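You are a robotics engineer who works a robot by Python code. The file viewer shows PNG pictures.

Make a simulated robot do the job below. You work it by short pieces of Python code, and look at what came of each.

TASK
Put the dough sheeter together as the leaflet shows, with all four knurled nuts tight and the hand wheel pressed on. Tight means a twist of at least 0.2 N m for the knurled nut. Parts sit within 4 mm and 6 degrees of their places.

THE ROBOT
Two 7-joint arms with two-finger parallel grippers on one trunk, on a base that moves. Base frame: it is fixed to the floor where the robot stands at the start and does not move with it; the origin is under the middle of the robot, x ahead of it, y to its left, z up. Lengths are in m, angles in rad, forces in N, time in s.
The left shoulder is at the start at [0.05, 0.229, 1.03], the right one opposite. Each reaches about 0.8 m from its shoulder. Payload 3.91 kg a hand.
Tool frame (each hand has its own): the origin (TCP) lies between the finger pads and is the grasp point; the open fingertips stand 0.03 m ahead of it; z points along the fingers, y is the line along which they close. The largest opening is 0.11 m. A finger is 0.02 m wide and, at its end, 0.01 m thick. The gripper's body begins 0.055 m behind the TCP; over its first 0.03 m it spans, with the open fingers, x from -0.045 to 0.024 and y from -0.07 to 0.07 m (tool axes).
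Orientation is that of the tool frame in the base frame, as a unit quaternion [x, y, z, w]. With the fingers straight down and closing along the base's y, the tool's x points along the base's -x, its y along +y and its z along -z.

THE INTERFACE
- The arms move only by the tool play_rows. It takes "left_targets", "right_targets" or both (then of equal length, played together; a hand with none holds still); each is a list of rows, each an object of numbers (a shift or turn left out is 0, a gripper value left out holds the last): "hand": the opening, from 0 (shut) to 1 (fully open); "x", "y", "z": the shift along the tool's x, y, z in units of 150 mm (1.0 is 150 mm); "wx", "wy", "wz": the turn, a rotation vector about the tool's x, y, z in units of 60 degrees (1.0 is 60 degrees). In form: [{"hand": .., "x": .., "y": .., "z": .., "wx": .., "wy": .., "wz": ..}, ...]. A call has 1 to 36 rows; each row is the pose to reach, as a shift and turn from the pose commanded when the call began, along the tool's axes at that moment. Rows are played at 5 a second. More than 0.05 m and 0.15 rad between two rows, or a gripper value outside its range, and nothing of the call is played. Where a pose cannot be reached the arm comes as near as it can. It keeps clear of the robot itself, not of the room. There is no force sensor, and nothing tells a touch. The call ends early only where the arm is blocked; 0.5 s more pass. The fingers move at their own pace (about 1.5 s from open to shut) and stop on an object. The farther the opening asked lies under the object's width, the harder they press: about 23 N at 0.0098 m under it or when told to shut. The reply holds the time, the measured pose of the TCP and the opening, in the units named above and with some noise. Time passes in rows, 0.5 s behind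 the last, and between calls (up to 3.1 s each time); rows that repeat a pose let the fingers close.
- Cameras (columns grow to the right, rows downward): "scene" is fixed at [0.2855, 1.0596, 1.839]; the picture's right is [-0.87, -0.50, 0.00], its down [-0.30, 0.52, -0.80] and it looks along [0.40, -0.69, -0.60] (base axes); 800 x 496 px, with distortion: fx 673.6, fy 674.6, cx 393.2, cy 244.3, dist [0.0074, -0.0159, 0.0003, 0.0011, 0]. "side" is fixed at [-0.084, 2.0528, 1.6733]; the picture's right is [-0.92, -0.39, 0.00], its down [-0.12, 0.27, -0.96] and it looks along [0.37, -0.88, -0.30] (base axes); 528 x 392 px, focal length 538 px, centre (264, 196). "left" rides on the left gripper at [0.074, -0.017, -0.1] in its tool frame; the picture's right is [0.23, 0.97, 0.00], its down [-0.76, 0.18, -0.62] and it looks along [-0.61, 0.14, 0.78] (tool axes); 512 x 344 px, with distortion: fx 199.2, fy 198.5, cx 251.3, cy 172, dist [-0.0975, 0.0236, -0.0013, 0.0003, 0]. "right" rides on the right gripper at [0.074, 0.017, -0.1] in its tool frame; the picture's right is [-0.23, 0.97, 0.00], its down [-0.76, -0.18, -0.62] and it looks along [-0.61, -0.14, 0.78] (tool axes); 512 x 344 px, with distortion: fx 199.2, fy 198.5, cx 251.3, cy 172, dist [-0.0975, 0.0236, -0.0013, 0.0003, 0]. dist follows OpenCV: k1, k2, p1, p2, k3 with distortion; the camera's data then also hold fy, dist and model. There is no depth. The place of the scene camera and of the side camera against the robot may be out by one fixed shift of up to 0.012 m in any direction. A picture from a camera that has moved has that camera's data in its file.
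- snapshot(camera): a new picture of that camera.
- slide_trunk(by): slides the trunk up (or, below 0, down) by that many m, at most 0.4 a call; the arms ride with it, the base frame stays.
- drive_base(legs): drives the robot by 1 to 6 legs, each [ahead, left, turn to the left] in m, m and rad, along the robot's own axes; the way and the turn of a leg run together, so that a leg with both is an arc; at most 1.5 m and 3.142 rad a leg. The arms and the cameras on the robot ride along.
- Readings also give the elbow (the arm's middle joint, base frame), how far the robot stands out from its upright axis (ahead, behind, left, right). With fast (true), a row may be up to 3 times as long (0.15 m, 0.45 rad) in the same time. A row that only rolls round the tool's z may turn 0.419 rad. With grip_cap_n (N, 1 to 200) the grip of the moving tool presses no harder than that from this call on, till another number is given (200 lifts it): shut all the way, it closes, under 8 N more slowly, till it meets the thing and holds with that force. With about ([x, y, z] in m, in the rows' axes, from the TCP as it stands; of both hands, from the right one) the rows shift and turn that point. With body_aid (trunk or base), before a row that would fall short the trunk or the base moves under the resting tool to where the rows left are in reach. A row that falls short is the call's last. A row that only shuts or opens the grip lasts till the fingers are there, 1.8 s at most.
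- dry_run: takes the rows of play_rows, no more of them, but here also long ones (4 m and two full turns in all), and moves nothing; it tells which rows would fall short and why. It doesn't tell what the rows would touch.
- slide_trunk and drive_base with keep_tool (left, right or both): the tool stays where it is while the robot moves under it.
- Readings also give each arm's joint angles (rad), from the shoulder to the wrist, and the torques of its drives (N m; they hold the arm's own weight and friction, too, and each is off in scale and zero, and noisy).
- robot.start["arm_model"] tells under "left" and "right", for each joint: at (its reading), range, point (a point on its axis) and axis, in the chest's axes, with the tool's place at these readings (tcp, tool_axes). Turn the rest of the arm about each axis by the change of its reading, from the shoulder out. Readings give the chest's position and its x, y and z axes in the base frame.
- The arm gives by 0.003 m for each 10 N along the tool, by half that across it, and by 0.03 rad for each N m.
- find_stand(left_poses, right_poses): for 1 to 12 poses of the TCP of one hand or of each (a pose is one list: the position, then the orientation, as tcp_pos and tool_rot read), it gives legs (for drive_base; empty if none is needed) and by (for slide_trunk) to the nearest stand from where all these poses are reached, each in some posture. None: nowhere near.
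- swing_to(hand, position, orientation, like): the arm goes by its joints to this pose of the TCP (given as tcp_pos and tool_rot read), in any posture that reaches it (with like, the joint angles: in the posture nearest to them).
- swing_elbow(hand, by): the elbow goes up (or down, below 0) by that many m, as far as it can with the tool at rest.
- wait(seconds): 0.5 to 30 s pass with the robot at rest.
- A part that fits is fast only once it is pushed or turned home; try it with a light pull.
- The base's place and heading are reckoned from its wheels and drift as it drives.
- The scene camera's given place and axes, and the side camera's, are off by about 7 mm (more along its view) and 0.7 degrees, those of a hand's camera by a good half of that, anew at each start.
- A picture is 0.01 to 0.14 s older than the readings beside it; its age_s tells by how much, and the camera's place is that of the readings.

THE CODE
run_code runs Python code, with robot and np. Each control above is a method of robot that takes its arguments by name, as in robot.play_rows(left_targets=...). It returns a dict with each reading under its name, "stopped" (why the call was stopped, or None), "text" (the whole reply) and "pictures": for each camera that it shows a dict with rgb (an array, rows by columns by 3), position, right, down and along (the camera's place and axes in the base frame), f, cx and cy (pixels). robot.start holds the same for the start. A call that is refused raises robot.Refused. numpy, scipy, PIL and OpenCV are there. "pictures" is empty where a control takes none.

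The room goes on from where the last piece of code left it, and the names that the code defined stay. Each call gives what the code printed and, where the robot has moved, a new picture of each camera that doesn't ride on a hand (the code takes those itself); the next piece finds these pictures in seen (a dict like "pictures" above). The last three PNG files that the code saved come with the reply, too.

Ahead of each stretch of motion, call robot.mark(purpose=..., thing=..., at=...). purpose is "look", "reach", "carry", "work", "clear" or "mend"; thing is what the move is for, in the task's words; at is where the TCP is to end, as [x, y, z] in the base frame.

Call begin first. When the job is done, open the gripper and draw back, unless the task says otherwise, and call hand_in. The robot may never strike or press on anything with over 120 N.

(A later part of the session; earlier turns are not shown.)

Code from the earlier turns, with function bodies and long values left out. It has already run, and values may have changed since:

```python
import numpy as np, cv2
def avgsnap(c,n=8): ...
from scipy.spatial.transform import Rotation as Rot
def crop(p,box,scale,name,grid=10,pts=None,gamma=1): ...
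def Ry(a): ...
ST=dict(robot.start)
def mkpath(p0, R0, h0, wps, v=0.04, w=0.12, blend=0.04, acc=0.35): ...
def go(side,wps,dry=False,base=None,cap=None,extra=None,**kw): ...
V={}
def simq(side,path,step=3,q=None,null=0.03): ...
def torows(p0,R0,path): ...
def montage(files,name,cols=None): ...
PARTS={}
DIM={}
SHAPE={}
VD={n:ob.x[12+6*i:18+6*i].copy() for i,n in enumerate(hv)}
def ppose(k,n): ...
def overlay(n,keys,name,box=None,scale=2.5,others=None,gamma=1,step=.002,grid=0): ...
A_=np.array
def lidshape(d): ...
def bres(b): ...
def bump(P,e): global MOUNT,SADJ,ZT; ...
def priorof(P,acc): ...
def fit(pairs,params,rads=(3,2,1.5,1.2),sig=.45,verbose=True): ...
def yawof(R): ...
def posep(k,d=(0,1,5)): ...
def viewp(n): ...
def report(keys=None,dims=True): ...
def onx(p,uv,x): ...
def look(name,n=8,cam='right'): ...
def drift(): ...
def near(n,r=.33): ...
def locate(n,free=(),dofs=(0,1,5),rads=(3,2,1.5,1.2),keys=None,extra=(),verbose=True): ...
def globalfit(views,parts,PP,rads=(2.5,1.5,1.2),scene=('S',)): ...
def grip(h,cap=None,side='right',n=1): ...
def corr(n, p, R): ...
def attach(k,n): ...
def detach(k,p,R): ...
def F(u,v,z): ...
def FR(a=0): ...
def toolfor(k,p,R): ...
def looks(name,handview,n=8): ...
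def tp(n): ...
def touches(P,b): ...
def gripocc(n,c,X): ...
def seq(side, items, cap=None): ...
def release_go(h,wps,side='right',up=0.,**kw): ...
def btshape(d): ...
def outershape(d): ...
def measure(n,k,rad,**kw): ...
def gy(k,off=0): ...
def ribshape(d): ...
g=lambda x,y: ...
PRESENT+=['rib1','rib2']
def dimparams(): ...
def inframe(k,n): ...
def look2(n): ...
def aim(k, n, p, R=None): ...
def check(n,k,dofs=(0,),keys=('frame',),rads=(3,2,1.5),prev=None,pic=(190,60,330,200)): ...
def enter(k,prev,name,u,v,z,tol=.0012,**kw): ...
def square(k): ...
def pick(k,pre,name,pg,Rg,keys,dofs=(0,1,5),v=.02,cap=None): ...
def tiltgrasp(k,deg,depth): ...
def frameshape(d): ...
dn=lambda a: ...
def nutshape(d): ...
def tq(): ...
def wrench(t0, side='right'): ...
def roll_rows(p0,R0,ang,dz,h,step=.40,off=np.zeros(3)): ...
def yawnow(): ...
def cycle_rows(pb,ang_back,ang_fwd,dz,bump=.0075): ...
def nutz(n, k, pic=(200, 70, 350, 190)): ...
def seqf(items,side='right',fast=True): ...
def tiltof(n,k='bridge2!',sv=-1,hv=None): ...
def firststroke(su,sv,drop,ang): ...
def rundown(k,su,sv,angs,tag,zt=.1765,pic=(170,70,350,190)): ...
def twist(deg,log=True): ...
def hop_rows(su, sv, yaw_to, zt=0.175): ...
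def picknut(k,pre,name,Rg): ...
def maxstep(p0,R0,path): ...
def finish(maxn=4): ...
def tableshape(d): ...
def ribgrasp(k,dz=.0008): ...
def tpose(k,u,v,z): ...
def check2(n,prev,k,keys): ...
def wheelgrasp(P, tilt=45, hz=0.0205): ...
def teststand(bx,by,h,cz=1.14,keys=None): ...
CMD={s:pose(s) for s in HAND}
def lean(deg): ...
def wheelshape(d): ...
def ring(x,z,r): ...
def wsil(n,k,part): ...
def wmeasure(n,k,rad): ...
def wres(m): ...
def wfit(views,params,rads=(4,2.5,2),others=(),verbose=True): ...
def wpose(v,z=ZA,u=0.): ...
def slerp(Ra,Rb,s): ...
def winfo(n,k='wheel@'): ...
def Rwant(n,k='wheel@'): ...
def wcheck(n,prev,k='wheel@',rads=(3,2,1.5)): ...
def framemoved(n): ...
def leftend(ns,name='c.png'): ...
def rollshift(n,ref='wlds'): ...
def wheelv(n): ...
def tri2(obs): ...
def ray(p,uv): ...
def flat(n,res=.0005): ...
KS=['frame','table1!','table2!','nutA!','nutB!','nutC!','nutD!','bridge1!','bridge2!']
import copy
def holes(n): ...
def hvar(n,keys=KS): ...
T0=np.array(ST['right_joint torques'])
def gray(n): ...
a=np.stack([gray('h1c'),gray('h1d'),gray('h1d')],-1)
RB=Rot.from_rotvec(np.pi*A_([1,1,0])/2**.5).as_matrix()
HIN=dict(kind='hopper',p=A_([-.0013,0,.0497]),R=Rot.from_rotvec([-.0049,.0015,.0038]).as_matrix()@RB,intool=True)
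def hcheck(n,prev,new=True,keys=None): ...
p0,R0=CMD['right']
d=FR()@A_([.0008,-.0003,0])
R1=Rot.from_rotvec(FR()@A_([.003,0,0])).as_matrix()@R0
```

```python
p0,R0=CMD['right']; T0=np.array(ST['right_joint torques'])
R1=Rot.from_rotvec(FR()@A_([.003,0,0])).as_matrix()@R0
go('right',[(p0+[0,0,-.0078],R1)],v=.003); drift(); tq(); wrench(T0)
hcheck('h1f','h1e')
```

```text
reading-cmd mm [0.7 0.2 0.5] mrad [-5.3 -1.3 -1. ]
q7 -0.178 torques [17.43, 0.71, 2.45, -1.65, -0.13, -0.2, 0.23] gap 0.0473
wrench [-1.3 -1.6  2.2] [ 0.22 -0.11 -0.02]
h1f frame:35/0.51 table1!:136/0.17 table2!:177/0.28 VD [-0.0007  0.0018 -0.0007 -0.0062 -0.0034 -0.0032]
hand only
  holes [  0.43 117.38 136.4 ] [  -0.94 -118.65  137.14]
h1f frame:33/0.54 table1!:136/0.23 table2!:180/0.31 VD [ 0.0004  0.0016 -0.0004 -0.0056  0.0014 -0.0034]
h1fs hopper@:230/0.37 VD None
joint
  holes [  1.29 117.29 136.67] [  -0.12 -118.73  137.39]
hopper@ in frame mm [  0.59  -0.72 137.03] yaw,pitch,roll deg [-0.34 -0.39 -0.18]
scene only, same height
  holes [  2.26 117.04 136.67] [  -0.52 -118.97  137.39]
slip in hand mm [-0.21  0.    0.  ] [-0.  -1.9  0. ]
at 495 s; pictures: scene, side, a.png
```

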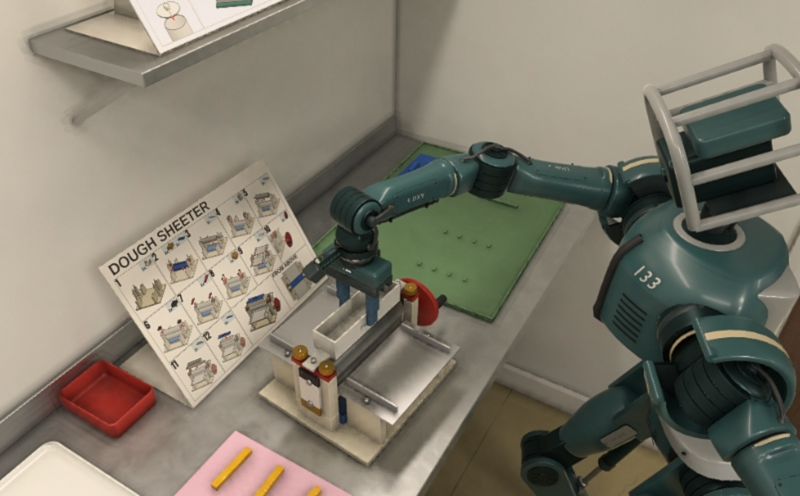

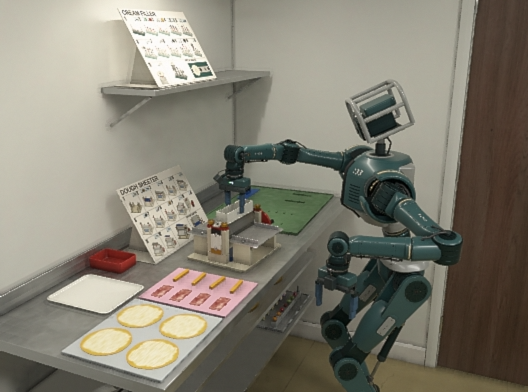

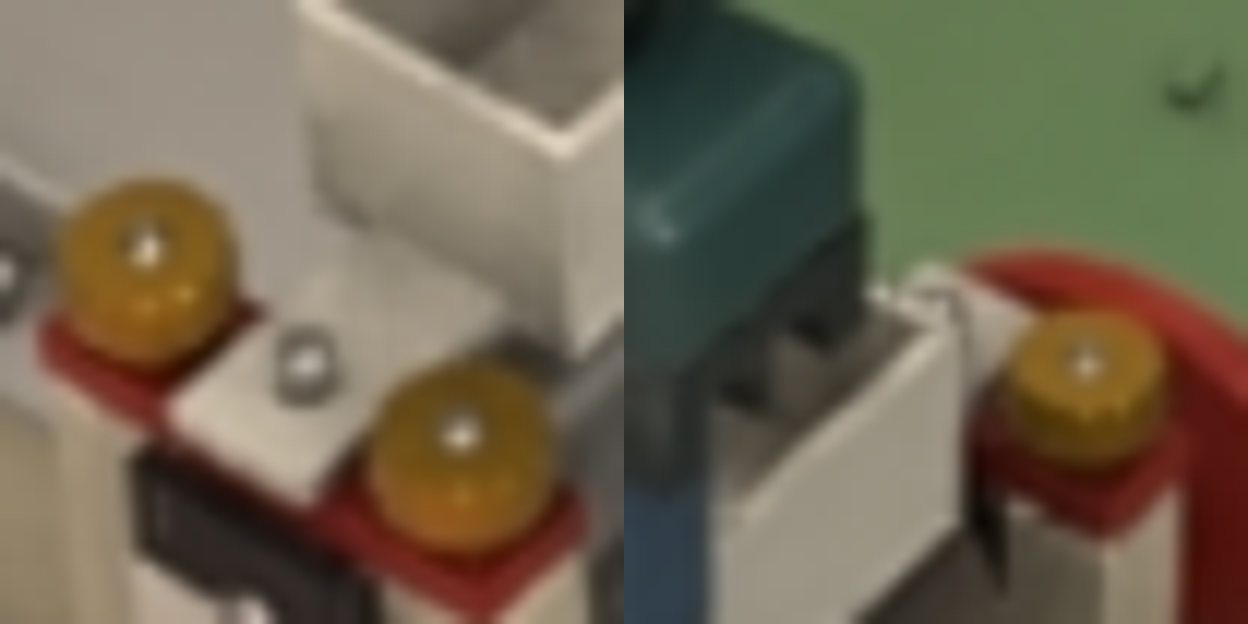

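```python
L=PARTS['lid']; print(L['p'],yawof(L['R']))
def lidgrasp(lean,low=.002,dx=.0045):
    L=PARTS['lid']; a=np.radians(lean); R=L['R']@Ry(-a)@dn(-180)
    tip=L['p']+L['R']@A_([dx,0,DIM['lid']['H']+low+.010*np.sin(a)])
    return tip-R[:,2]*.0325,R
p0,R0=CMD['right']; pu=p0+[0,0,.05]
for lean in (25,30,35):
    pg,Rg=lidgrasp(lean); pre=pg+A_([-.012,0,.045]); print(lean,pg)
    wps=[(pu,R0,.65),(A_([.80,.10,1.12]),slerp(R0,Rg,.35),.65),(A_([.93,-.25,1.01]),slerp(R0,Rg,.9),.65),(pre,Rg,.65),(pg,Rg,.65)]
    path=mkpath(p0,R0,.65,wps,v=.04,w=.13); q=simq('right',path,6 if lean==30 else 100)
    print(robot.dry_run(right_targets=torows(p0,R0,path))['text'])
    if lean==30:
        Rs=FR(np.radians(-.34))@PARTS['lid']['R'].T@Rg; pset=F(.0005,-.0006,.1745)+Rs@Rg.T@(pg-L['p'])
        w2=[(pg+[-.005,0,.05],Rg),(A_([.88,-.2,1.04]),slerp(Rg,Rs,.3)),(A_([.76,.1,1.115]),slerp(Rg,Rs,.7)),(pset+[0,-.01,.04],Rs),(pset,Rs)]
        print('carry'); simq('right',mkpath(pg,Rg,0,w2,v=.04,w=.13),3,q=q)
```

```text
[ 1.0002 -0.3471  0.8674] 0.9500000000000002
25 [ 0.991  -0.3473  0.9091]
[0.741 0.351 1.065] e 0.0000 [ 1.8  -0.05 -1.6   0.79 -1.38  1.7  -0.18] elb [0.64 0.07 1.21]
[ 0.991 -0.347  0.909] e 0.0000 [ 1.44  1.2  -1.63  0.63 -1.37  0.99 -0.18] elb [ 0.62 -0.29  1.12]
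every row is in reach
30 [ 0.9885 -0.3473  0.9085]
[0.741 0.351 1.065] e 0.0000 [ 1.8  -0.05 -1.6   0.79 -1.38  1.7  -0.18] elb [0.64 0.07 1.21]
[0.779 0.189 1.116] e 0.0000 [ 1.99  0.53 -1.68  1.43 -1.32  1.63  0.18] elb [ 0.67 -0.11  1.25]
[ 0.848 -0.03   1.079] e 0.0000 [ 2.    1.16 -1.74  1.71 -1.56  1.52  0.3 ] elb [ 0.62 -0.28  1.2 ]
[ 0.927 -0.241  1.012] e 0.0000 [ 1.79  1.47 -1.69  1.43 -1.7   1.22  0.22] elb [ 0.56 -0.34  1.15]
[ 0.988 -0.347  0.909] e 0.0000 [ 1.43  1.29 -1.66  0.79 -1.39  0.87 -0.11] elb [ 0.6  -0.31  1.12]
every row is in reach
carry
[ 0.988 -0.347  0.915] e 0.0000 [ 1.44  1.3  -1.64  0.81 -1.41  0.89 -0.1 ] elb [ 0.6  -0.31  1.13]
[ 0.958 -0.31   0.979] e 0.0000 [ 1.59  1.45 -1.58  1.18 -1.66  1.06  0.18] elb [ 0.56 -0.34  1.14]
[ 0.896 -0.223  1.027] e 0.0000 [ 1.65  1.55 -1.49  1.65 -1.84  1.28  0.58] elb [ 0.54 -0.36  1.14]
[ 0.848 -0.121  1.06 ] e 0.0000 [ 1.69  1.44 -1.42  1.92 -1.89  1.5   0.93] elb [ 0.56 -0.34  1.15]
[ 0.806 -0.015  1.086] e 0.0000 [ 1.76  1.18 -1.42  2.03 -1.87  1.7   1.27] elb [ 0.62 -0.28  1.17]
[0.765 0.092 1.112] e 0.0000 [ 1.89  0.84 -1.5   1.98 -1.78  1.8   1.58] elb [ 0.67 -0.19  1.21]
[0.747 0.207 1.12 ] e 0.0000 [ 1.98  0.45 -1.62  1.71 -1.71  1.75  1.72] elb [ 0.67 -0.08  1.25]
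[0.732 0.326 1.124] e 0.0000 [ 2.    0.05 -1.7   1.25 -1.65  1.69  1.7 ] elb [0.64 0.04 1.27]
[0.73  0.353 1.087] e 0.0000 [ 1.96 -0.04 -1.77  1.18 -1.65  1.61  1.72] elb [0.63 0.06 1.25]
35 [ 0.9861 -0.3473  0.9078]
[0.741 0.351 1.065] e 0.0000 [ 1.8  -0.05 -1.6   0.79 -1.38  1.7  -0.18] elb [0.64 0.07 1.21]
[ 0.986 -0.347  0.908] e 0.0000 [ 1.42  1.36 -1.68  0.92 -1.41  0.74 -0.05] elb [ 0.58 -0.32  1.13]
every row is in reach
at 495 s; pictures: scene, side
```

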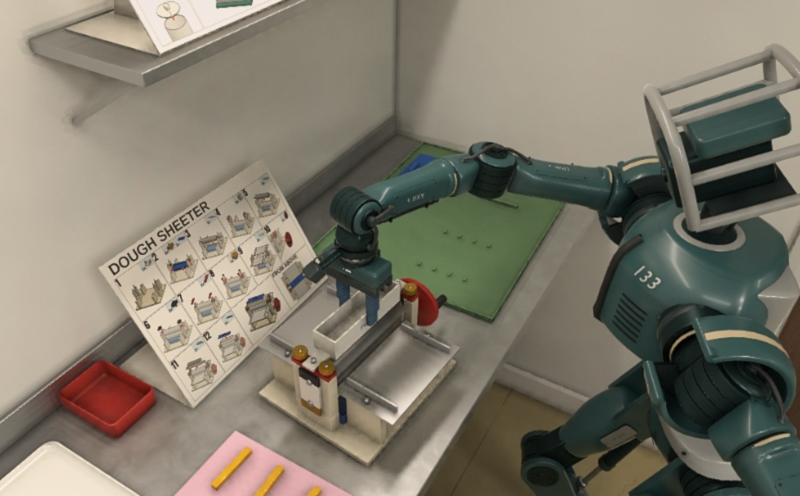

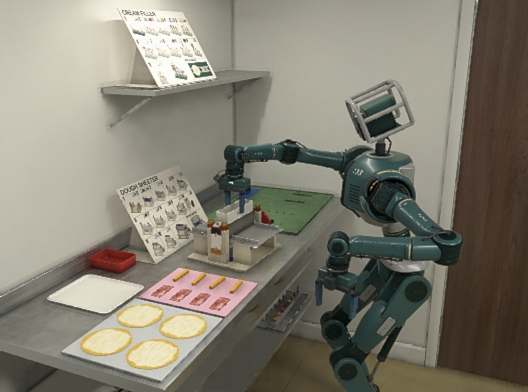

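```python
pg,Rg=lidgrasp(30); pre=pg+A_([-.012,0,.04])
p0,R0=CMD['right']; pu=p0+[0,0,.052]
ph,Rh_=ppose('hopper@','h1f')
robot.mark(purpose='clear',thing='hopper',at=[float(a) for a in pu])
release_go(.62,[(pu,R0,.62)],v=.025)
detach('hopper',F(.0006,-.0007,.1368),FR(np.radians(-.36)))
robot.mark(purpose='reach',thing='lid',at=[float(a) for a in pg])
wps=[(A_([.80,.10,1.11]),slerp(R0,Rg,.35),.65),(A_([.93,-.25,1.01]),slerp(R0,Rg,.9),.65),(pre,Rg,.65)]
go('right',wps,v=.04,w=.13); drift(); tq()
look2('l1a'); V['l1a']['sp']=(.004,.008); looks('l1as','l1a',24)
locate('l1a',keys=['lid'],rads=(6,4,3,2,1.5))
overlay('l1a',['lid'],'b.png',(60,30,452,290),3,others=PRESENT,gamma=.8)
overlay('l1as',['hopper!'],'a.png',(280,250,440,400),6.5,others=PRESENT,gamma=1,step=.004)
```

```text
reading-cmd mm [ 1.2  0.2 -0.8] mrad [-1.4  6.   3.8]
q7 -0.051 torques [9.67, 1.04, 3.39, -0.67, -0.08, -0.61, 0.26] gap 0.0714
l1a lid:108/0.12 VD [-0.0016 -0.0001 -0.0027  0.0018  0.0027  0.0051]
at 502 s; pictures: scene, side, b.png, a.png
```

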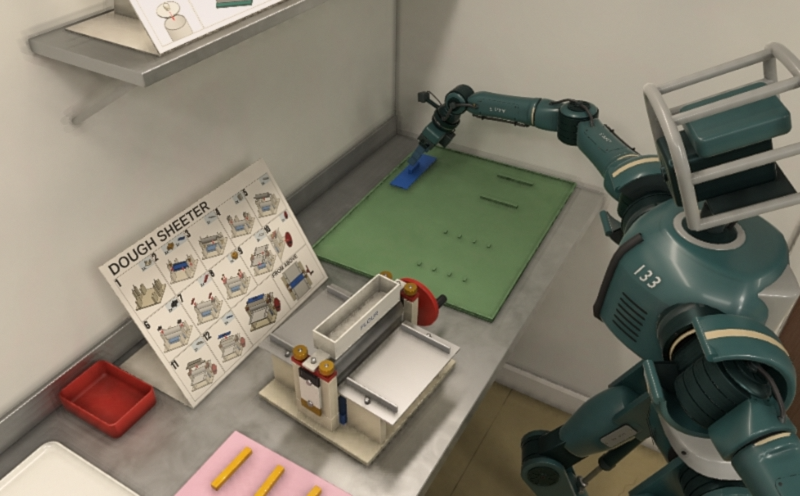

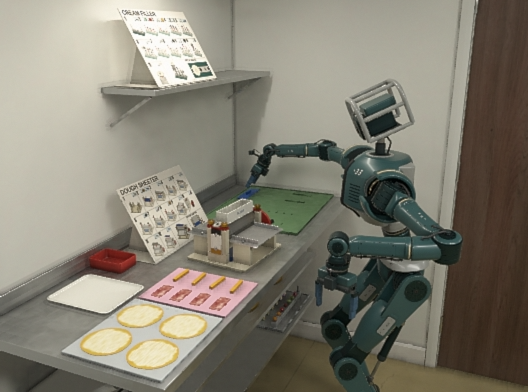

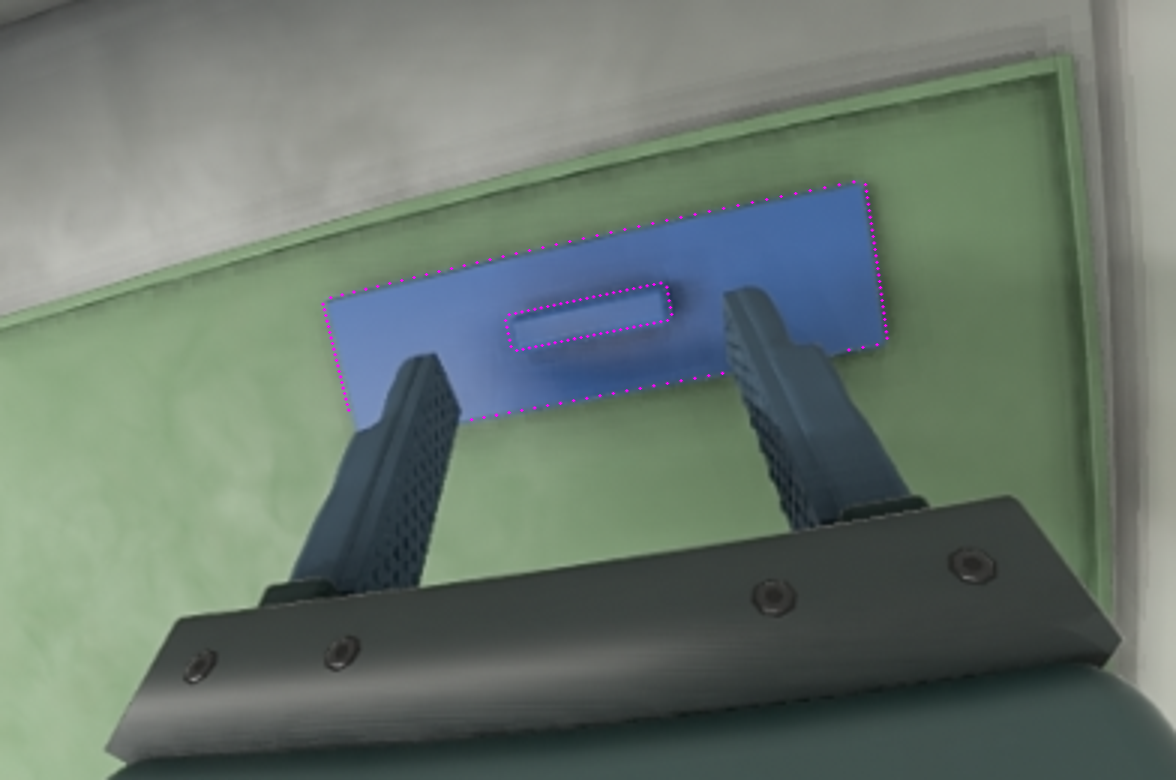

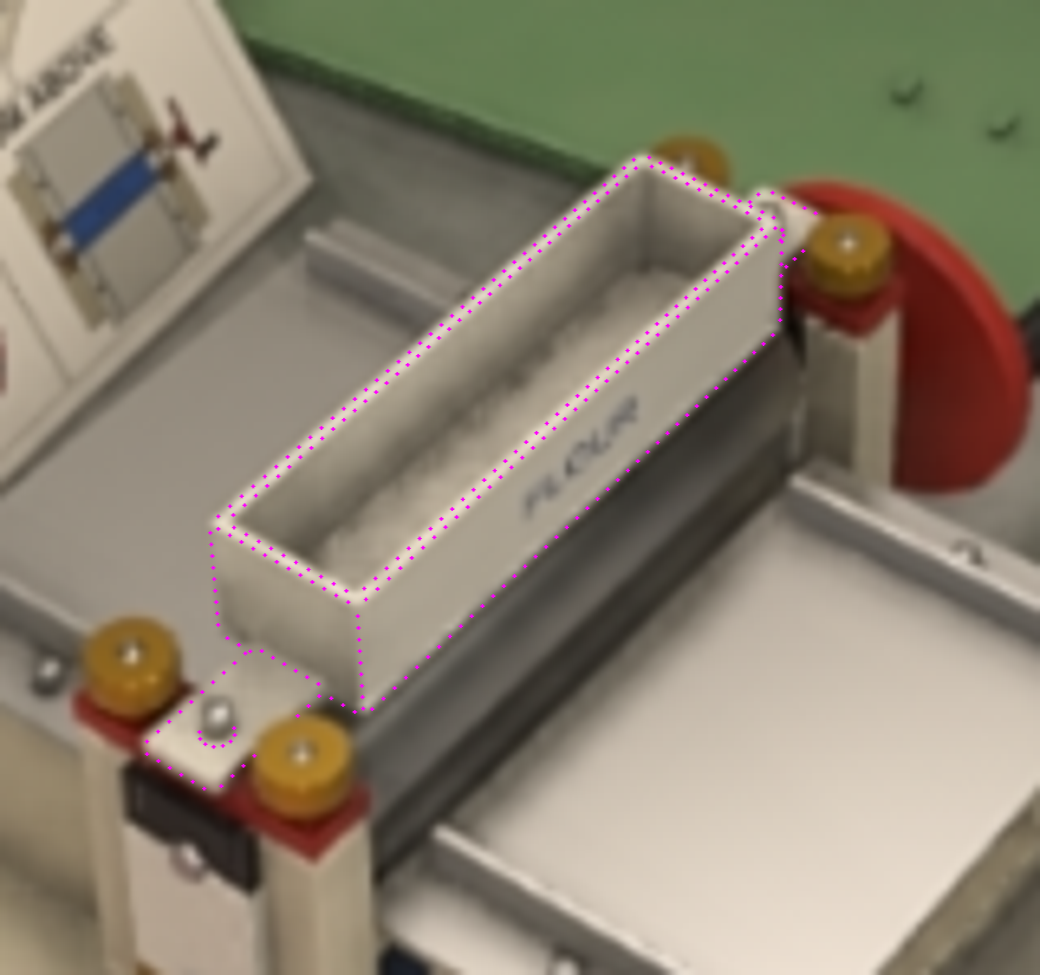

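```python
p,R=corr('l1a',pg,Rg); go('right',[(p,R)],v=.018,extra=[0.]); drift(); tq()
look2('l1b'); V['l1b']['sp']=(.002,.004); looks('l1bs','l1b',24); VD['l1b']=VD['l1a'].copy()
LP0=(PARTS['lid']['p'].copy(),PARTS['lid']['R'].copy())
fit([('l1b','lid')],viewp('l1b')+posep('lid'),(5,3,2,1.5,1.2)); report(['lid'],False)
overlay('l1b',['lid'],'b.png',(60,30,452,290),3,others=PRESENT,gamma=.8)
crop(V['l1bs'],(380,130,460,200),10,'a.png',grid=0,gamma=.7)
```

```text
reading-cmd mm [ 2.8 -0.7 -0.6] mrad [0.7 4.4 0.6]
q7 -0.127 torques [10.63, 2.13, 2.78, -1.56, 0.06, -0.46, 0.26] gap 0.0492
l1b lid:128/0.12 VD [-0.     -0.     -0.0022  0.0009  0.0008  0.    ]
     lid [ 1.0013 -0.3471  0.8674] yaw 0.81
at 505 s; pictures: scene, side, b.png, a.png
```

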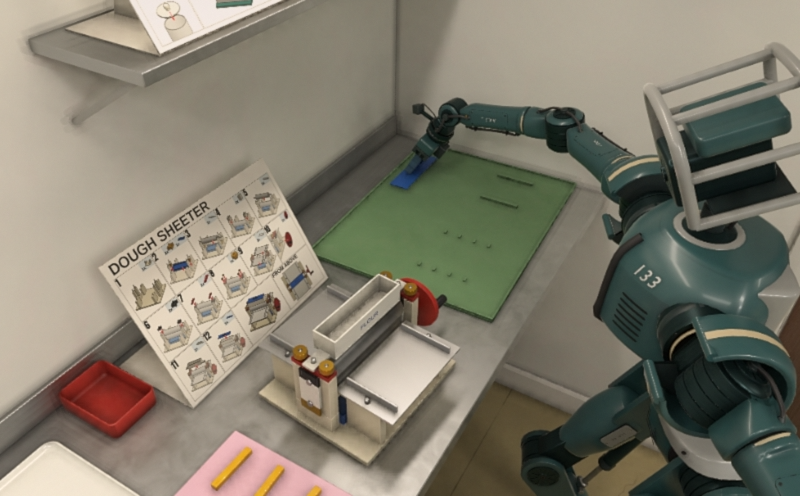

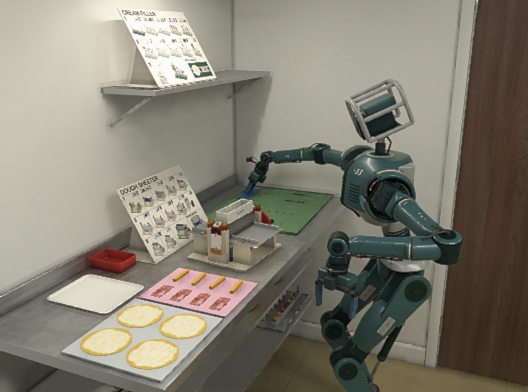

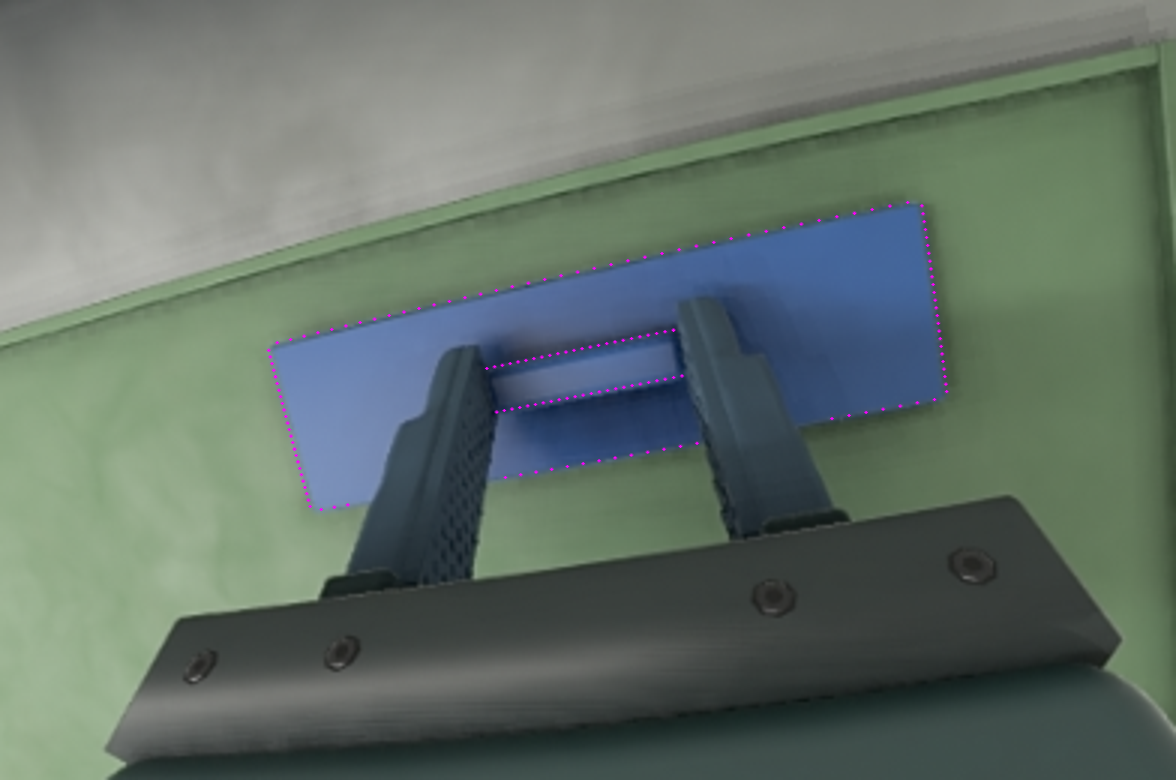

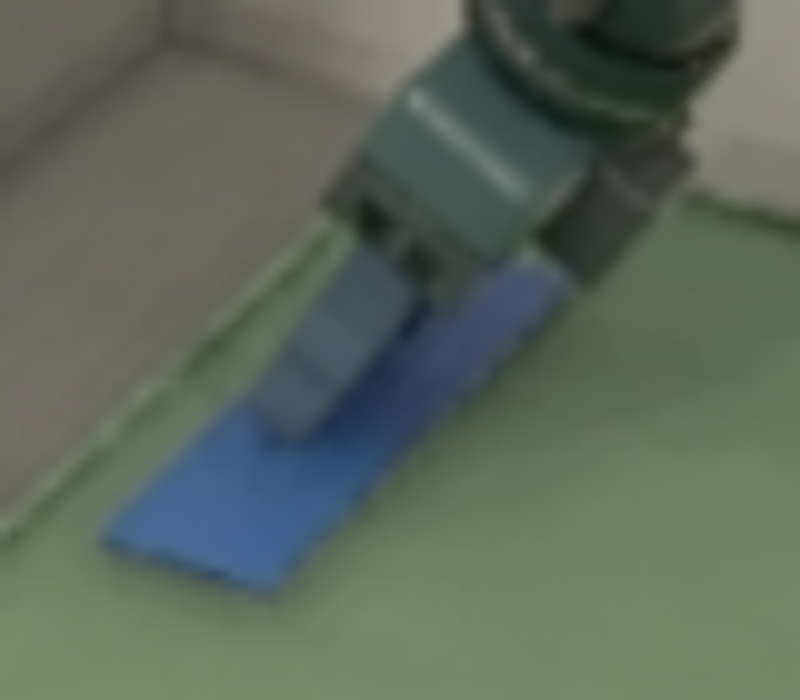

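```python
attach('lid','l1b')
for n in ('l1b','l1bs'): V[n]['parts']=list(PRESENT)
LIN=copy.deepcopy(PARTS['lid@'])
fit([('l1as','hopper!')],posep('hopper!'),(2,1.5,1.2)) if 'hopper!' in V['l1as']['parts'] else None
eh,_=inframe('hopper!','l1as')
RL=PARTS['hopper!']['R']; HC=PARTS['hopper!']['p']+[0,0,DIM['hopper']['H']]
pt,Rt=toolfor('lid',HC+[0,0,.011],RL); pt=pt-A_([0,.0015,-.002])
p0,R0=CMD['right']
wps=[(p0+[-.005,0,.05],R0),(A_([.88,-.2,1.04]),slerp(R0,Rt,.3)),(A_([.76,.1,1.125]),slerp(R0,Rt,.7)),(pt+[0,-.01,.028],Rt),(pt,Rt,None,.5)]
path=go('right',wps,v=.038,w=.1,dry=True); print(maxstep(p0,R0,path),pt)
ps,_=toolfor('lid',HC-[0,0,.003],RL)
robot.mark(purpose='carry',thing='lid',at=[float(a) for a in ps])
go('right',wps,v=.038,w=.1); drift(); tq()
look2('l1c'); V['l1c']['sp']=(.003,.006); looks('l1cs','l1c',24)
KS2=KS+['hopper!']
fit([('l1c',q) for q in KS2]+[('l1c','lid@')],viewp('l1c')+posep('lid@',(0,1,2,3,4,5)),(4,3,2,1.5,1.2)); print(PARTS['lid@']['p']-LIN['p'],Rot.from_matrix(PARTS['lid@']['R']@LIN['R'].T).as_rotvec()); inframe('lid@','l1c')
overlay('l1c',KS2+['lid@'],'b.png',(40,0,472,280),3,others=PRESENT,gamma=1,step=.003)
crop(V['l1cs'],(290,240,430,380),7,'a.png',grid=0)
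sd=avgsnap('side',16); crop(sd,(200,170,280,230),14,'c.png',grid=0)
```

```text
lid in tool [-0.0112 -0.0001  0.0417] [-3.0322  0.0036 -0.8156]
l1as hopper!:342/0.32 VD None
hopper! in frame mm [  0.94  -1.31 136.8 ] yaw,pitch,roll deg [-0.63  0.   -0.  ]
27 rows: every row is in reach
(np.float64(0.03741149092876079), np.float64(0.00742576801874862)) [0.7306 0.3507 1.1022]
reading-cmd mm [ 2.3 -0.7 -2. ] mrad [-4.7  0.8  3.8]
q7 1.686 torques [17.23, 1.79, 3.57, -3.28, -0.58, 0.11, 0.25] gap 0.0492
l1c frame:138/0.30 table1!:267/0.29 table2!:9/0.58 nutA!:49/0.29 nutB!:46/0.23 nutC!:41/0.40 nutD!:45/0.34 bridge1!:30/0.33 bridge2!:39/0.38 hopper!:47/0.67 lid@:117/0.33 VD [ 0.0017 -0.     -0.0025 -0.0051  0.0035  0.0053]
[-0.     -0.0016 -0.0003] [-0.035  -0.0354 -0.0155]
lid@ in frame mm [  2.46  -1.22 186.75] yaw,pitch,roll deg [-0.52  2.22 -2.48]
at 510 s; pictures: scene, side, b.png, a.png, c.png
```

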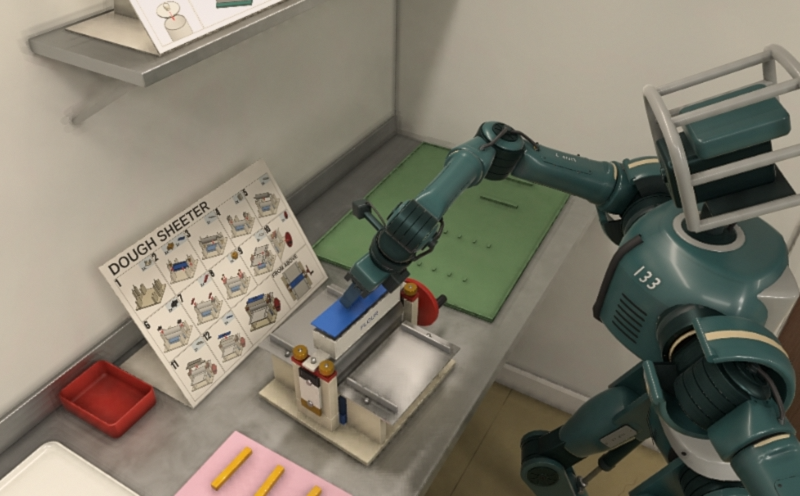

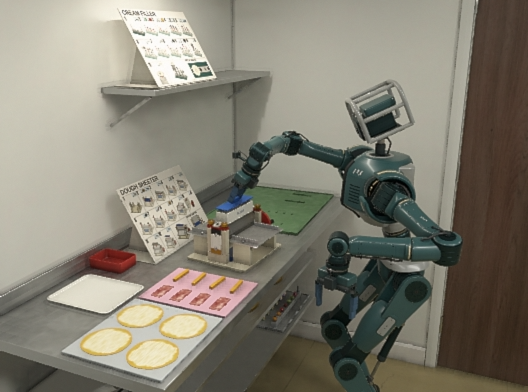

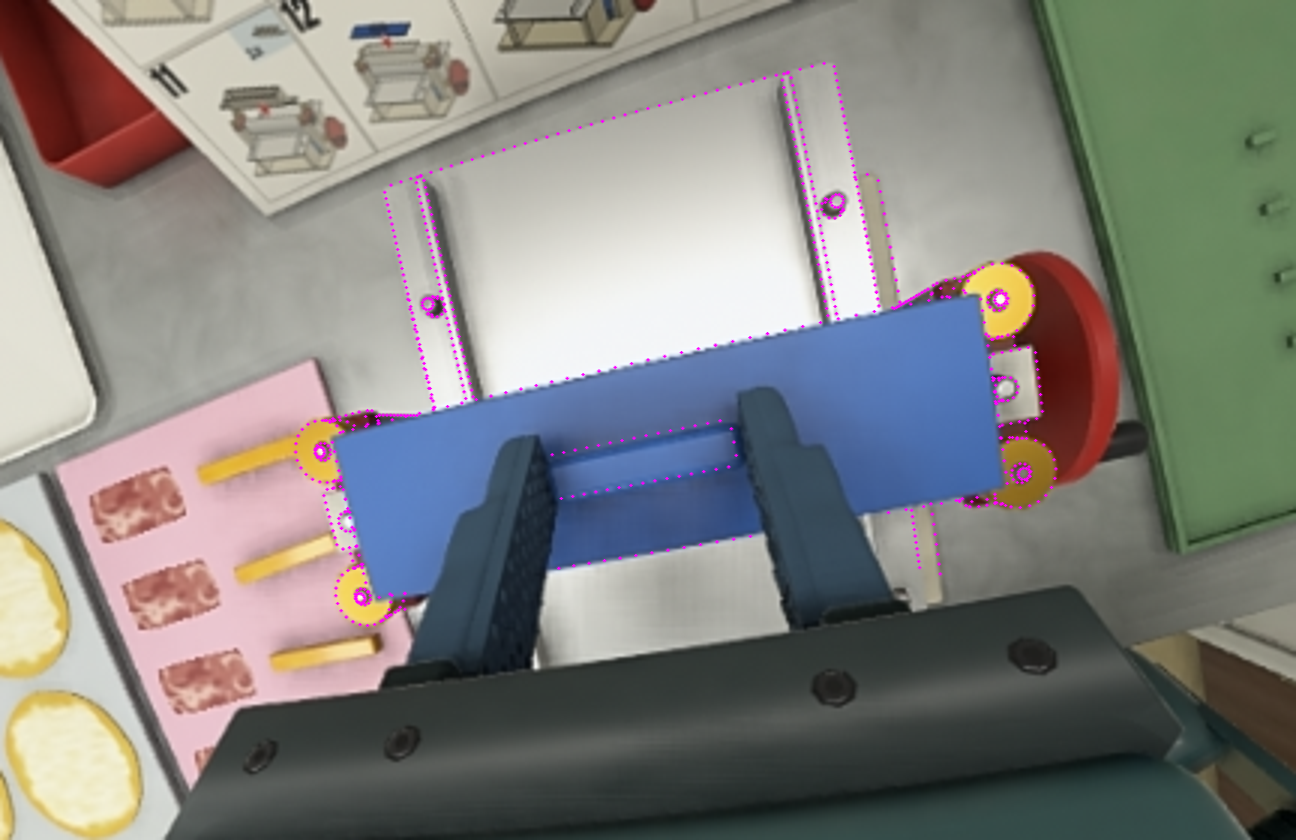

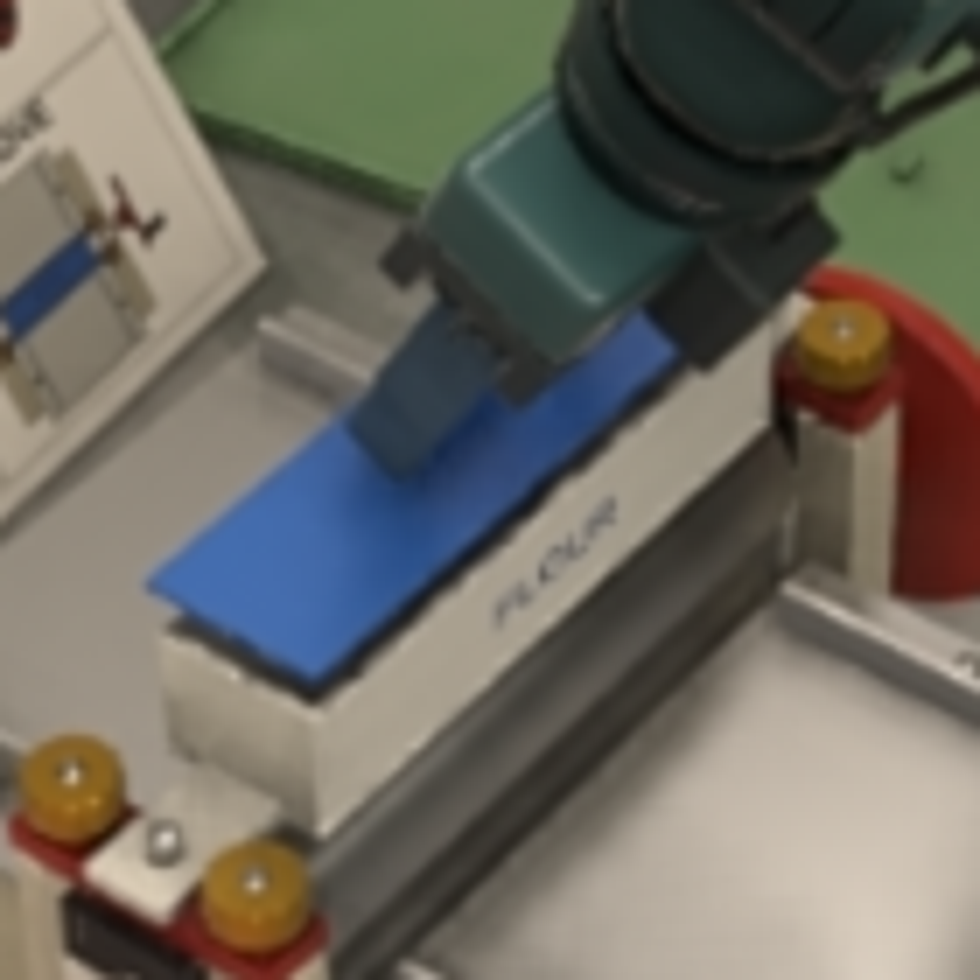

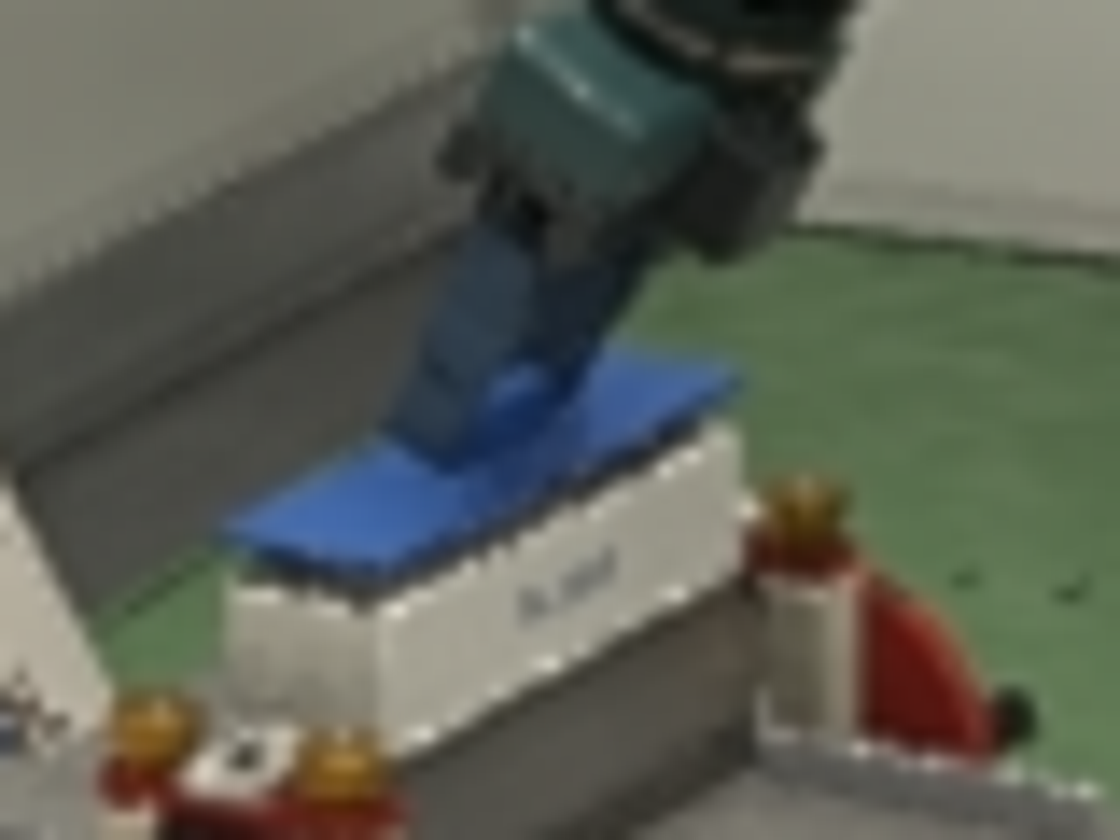

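```python
PARTS['lid@']=copy.deepcopy(LIN)
def blue(n): a=V[n]['rgb'].astype(float); return np.clip((a[...,2]-a[...,0]+8),0,70)*3.5
crop(dict(rgb=np.stack([blue('l1b'),blue('l1c'),blue('l1c')],-1)),(130,80,400,220),4.5,'c.png',grid=0)
fit([('l1c',q) for q in KS2],viewp('l1c'),(3,2,1.5,1.2)); inframe('lid@','l1c')
overlay('l1c',['lid@'],'b.png',(130,80,400,220),4.5,others=['lid@'],gamma=1,step=.003)
overlay('l1cs',['lid@','hopper!'],'a.png',(290,250,430,380),7.5,others=PRESENT,gamma=1,step=.004)
```

```text
l1c frame:140/0.31 table1!:267/0.29 table2!:9/0.57 nutA!:49/0.29 nutB!:48/0.23 nutC!:41/0.40 nutD!:44/0.34 bridge1!:28/0.32 bridge2!:40/0.38 hopper!:47/0.68 VD [ 0.0017 -0.0001 -0.0025 -0.0051  0.0035  0.0052]
lid@ in frame mm [  2.67  -2.84 186.49] yaw,pitch,roll deg [-0.33  0.17 -0.31]
at 510 s; pictures: c.png, b.png, a.png
```

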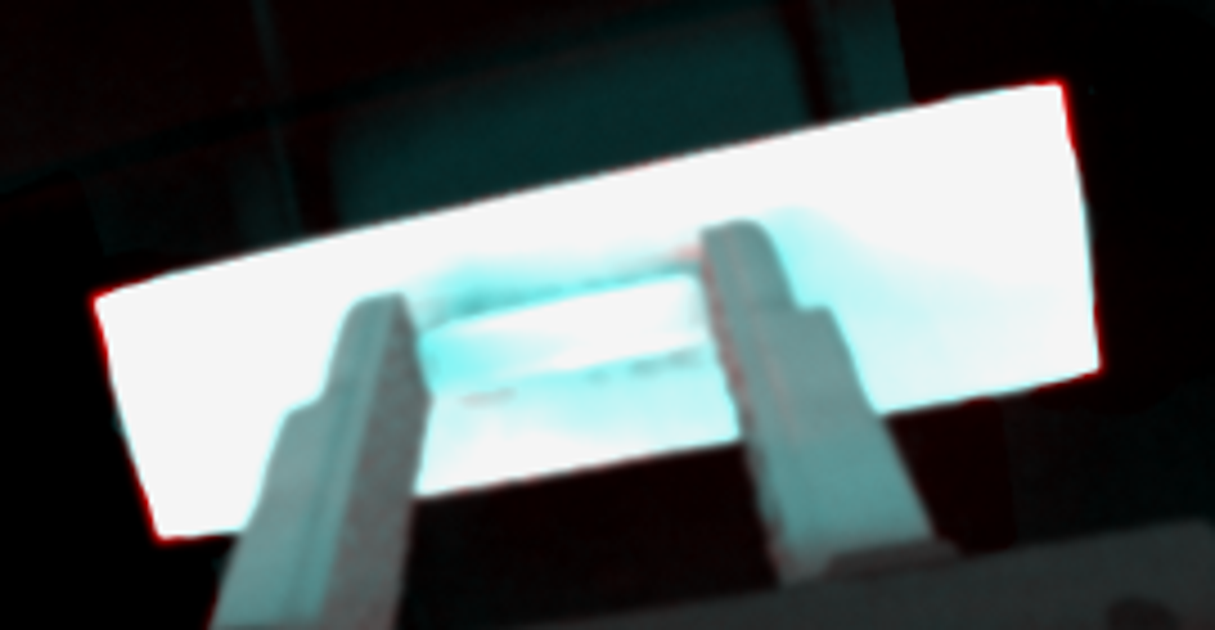

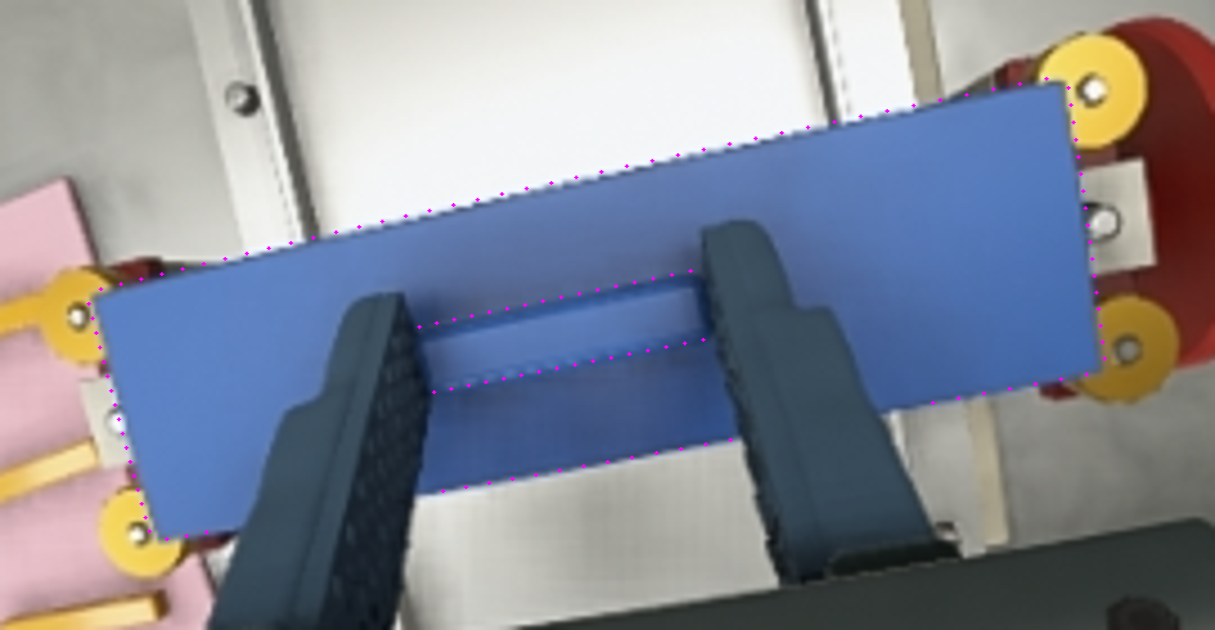

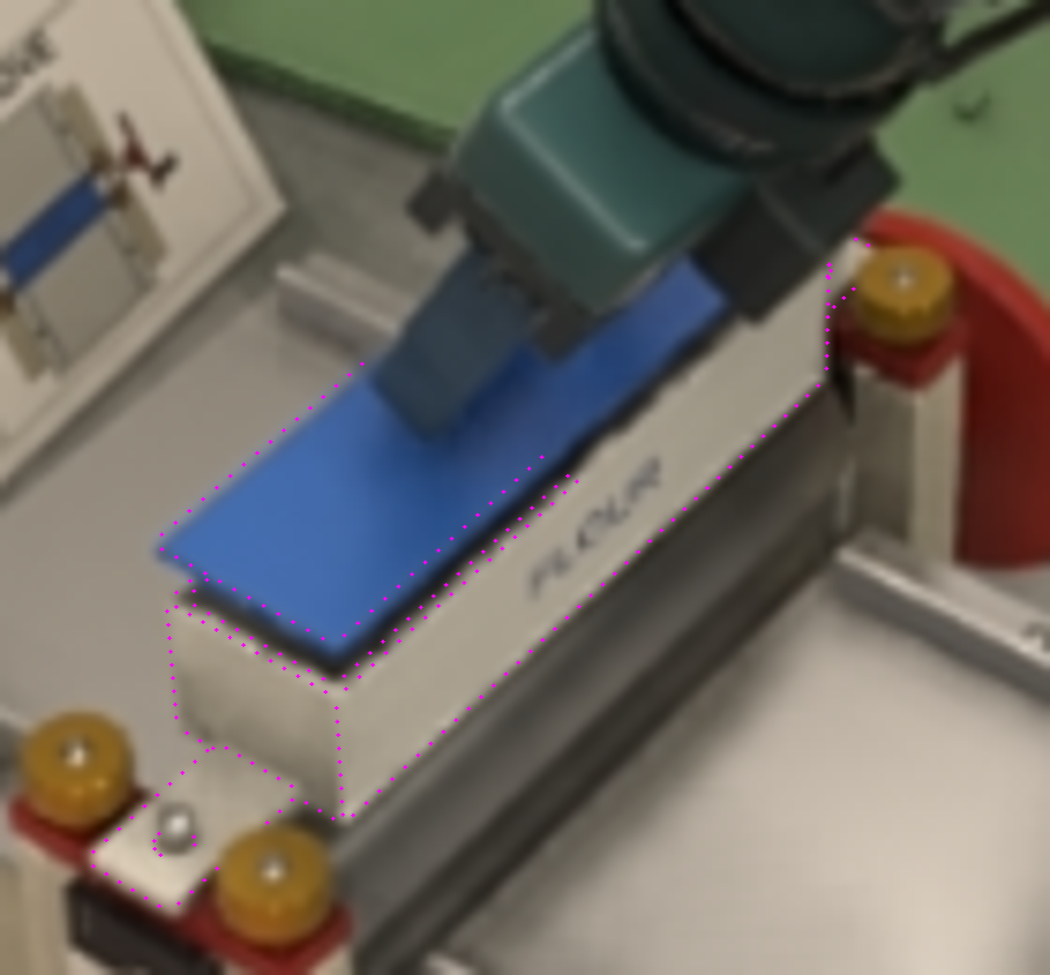

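```python
SHAPE['lid2']=SHAPE['lid']; DIM['lid2']=dict(DIM['lid']); DIM['lid2']['z0']=.003
PARTS['lid@']['kind']='lid2'
fit([('l1c',q) for q in KS2]+[('l1c','lid@'),('l1b','lid@'),('l1cs','lid@'),('l1cs','hopper!'),('l1as','hopper!')],viewp('l1c')+posep('lid@',(0,1,2,3,4,5))+posep('hopper!',(0,1,5))+[('dim',('lid2',),k) for k in ('a','b')]+[('dim',('hopper',),k) for k in ('tb','ta')],(2.5,2,1.5,1.2))
print({k:round(float(v)*1000,2) for k,v in DIM['lid2'].items()},{k:round(float(v)*1000,2) for k,v in DIM['hopper'].items()})
print(PARTS['lid@']['p']-LIN['p'],Rot.from_matrix(PARTS['lid@']['R']@LIN['R'].T).as_rotvec())
inframe('lid@','l1c'); inframe('hopper!','l1c')
S=copy.deepcopy(PARTS['hopper!']); fit([('l1c','hopper!')],posep('hopper!',(0,1,5))+[('dim',('hopper',),k) for k in ('tb','ta')],(2,1.5,1.2)); print('hand only'); inframe('hopper!','l1c'); print(DIM['hopper']['tb'],DIM['hopper']['ta'])
overlay('l1c',['lid@','hopper!'],'b.png',(130,80,400,220),4.5,others=['lid@','hopper!'],gamma=1,step=.003)
overlay('l1cs',['lid@','hopper!'],'a.png',(290,250,430,380),7.5,others=PRESENT,gamma=1,step=.004)
```

```text
l1c frame:146/0.34 table1!:272/0.29 table2!:9/0.57 nutA!:50/0.25 nutB!:49/0.24 nutC!:42/0.41 nutD!:46/0.37 bridge1!:31/0.33 bridge2!:43/0.38 hopper!:49/0.17 lid@:177/0.26 VD [ 0.0018 -0.0001 -0.0024 -0.0049  0.0038  0.0052]
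l1b lid@:178/0.24 VD [-0.     -0.     -0.0022  0.0009  0.0008  0.    ]
l1cs lid@:47/0.23 hopper!:182/0.37 VD None
l1as hopper!:342/0.37 VD None
{'a': 25.78, 'b': 92.07, 'z0': 3.0, 'H': 6.0, 'ha': 5.62, 'hb': 24.98, 'hh': 15.39} {'a': 24.14, 'b': 90.16, 'H': 39.19, 't': 2.72, 'ta': 12.13, 'tb': 133.29, 'tt': 2.67, 'vh': 118.01, 'rh': 4.44}
[-0.0015 -0.0001  0.0013] [-0.0018  0.0029 -0.0016]
lid@ in frame mm [  2.09  -2.72 184.6 ] yaw,pitch,roll deg [-0.3   0.02 -0.44]
hopper! in frame mm [  0.87  -0.73 136.8 ] yaw,pitch,roll deg [-0.36  0.   -0.  ]
l1c hopper!:49/0.12 VD [ 0.0018 -0.0001 -0.0024 -0.0049  0.0038  0.0052]
hand only
hopper! in frame mm [  0.64  -0.63 136.8 ] yaw,pitch,roll deg [-0.23  0.   -0.  ]
0.13328693364206792 0.01206511828232362
at 510 s; pictures: b.png, a.png
```

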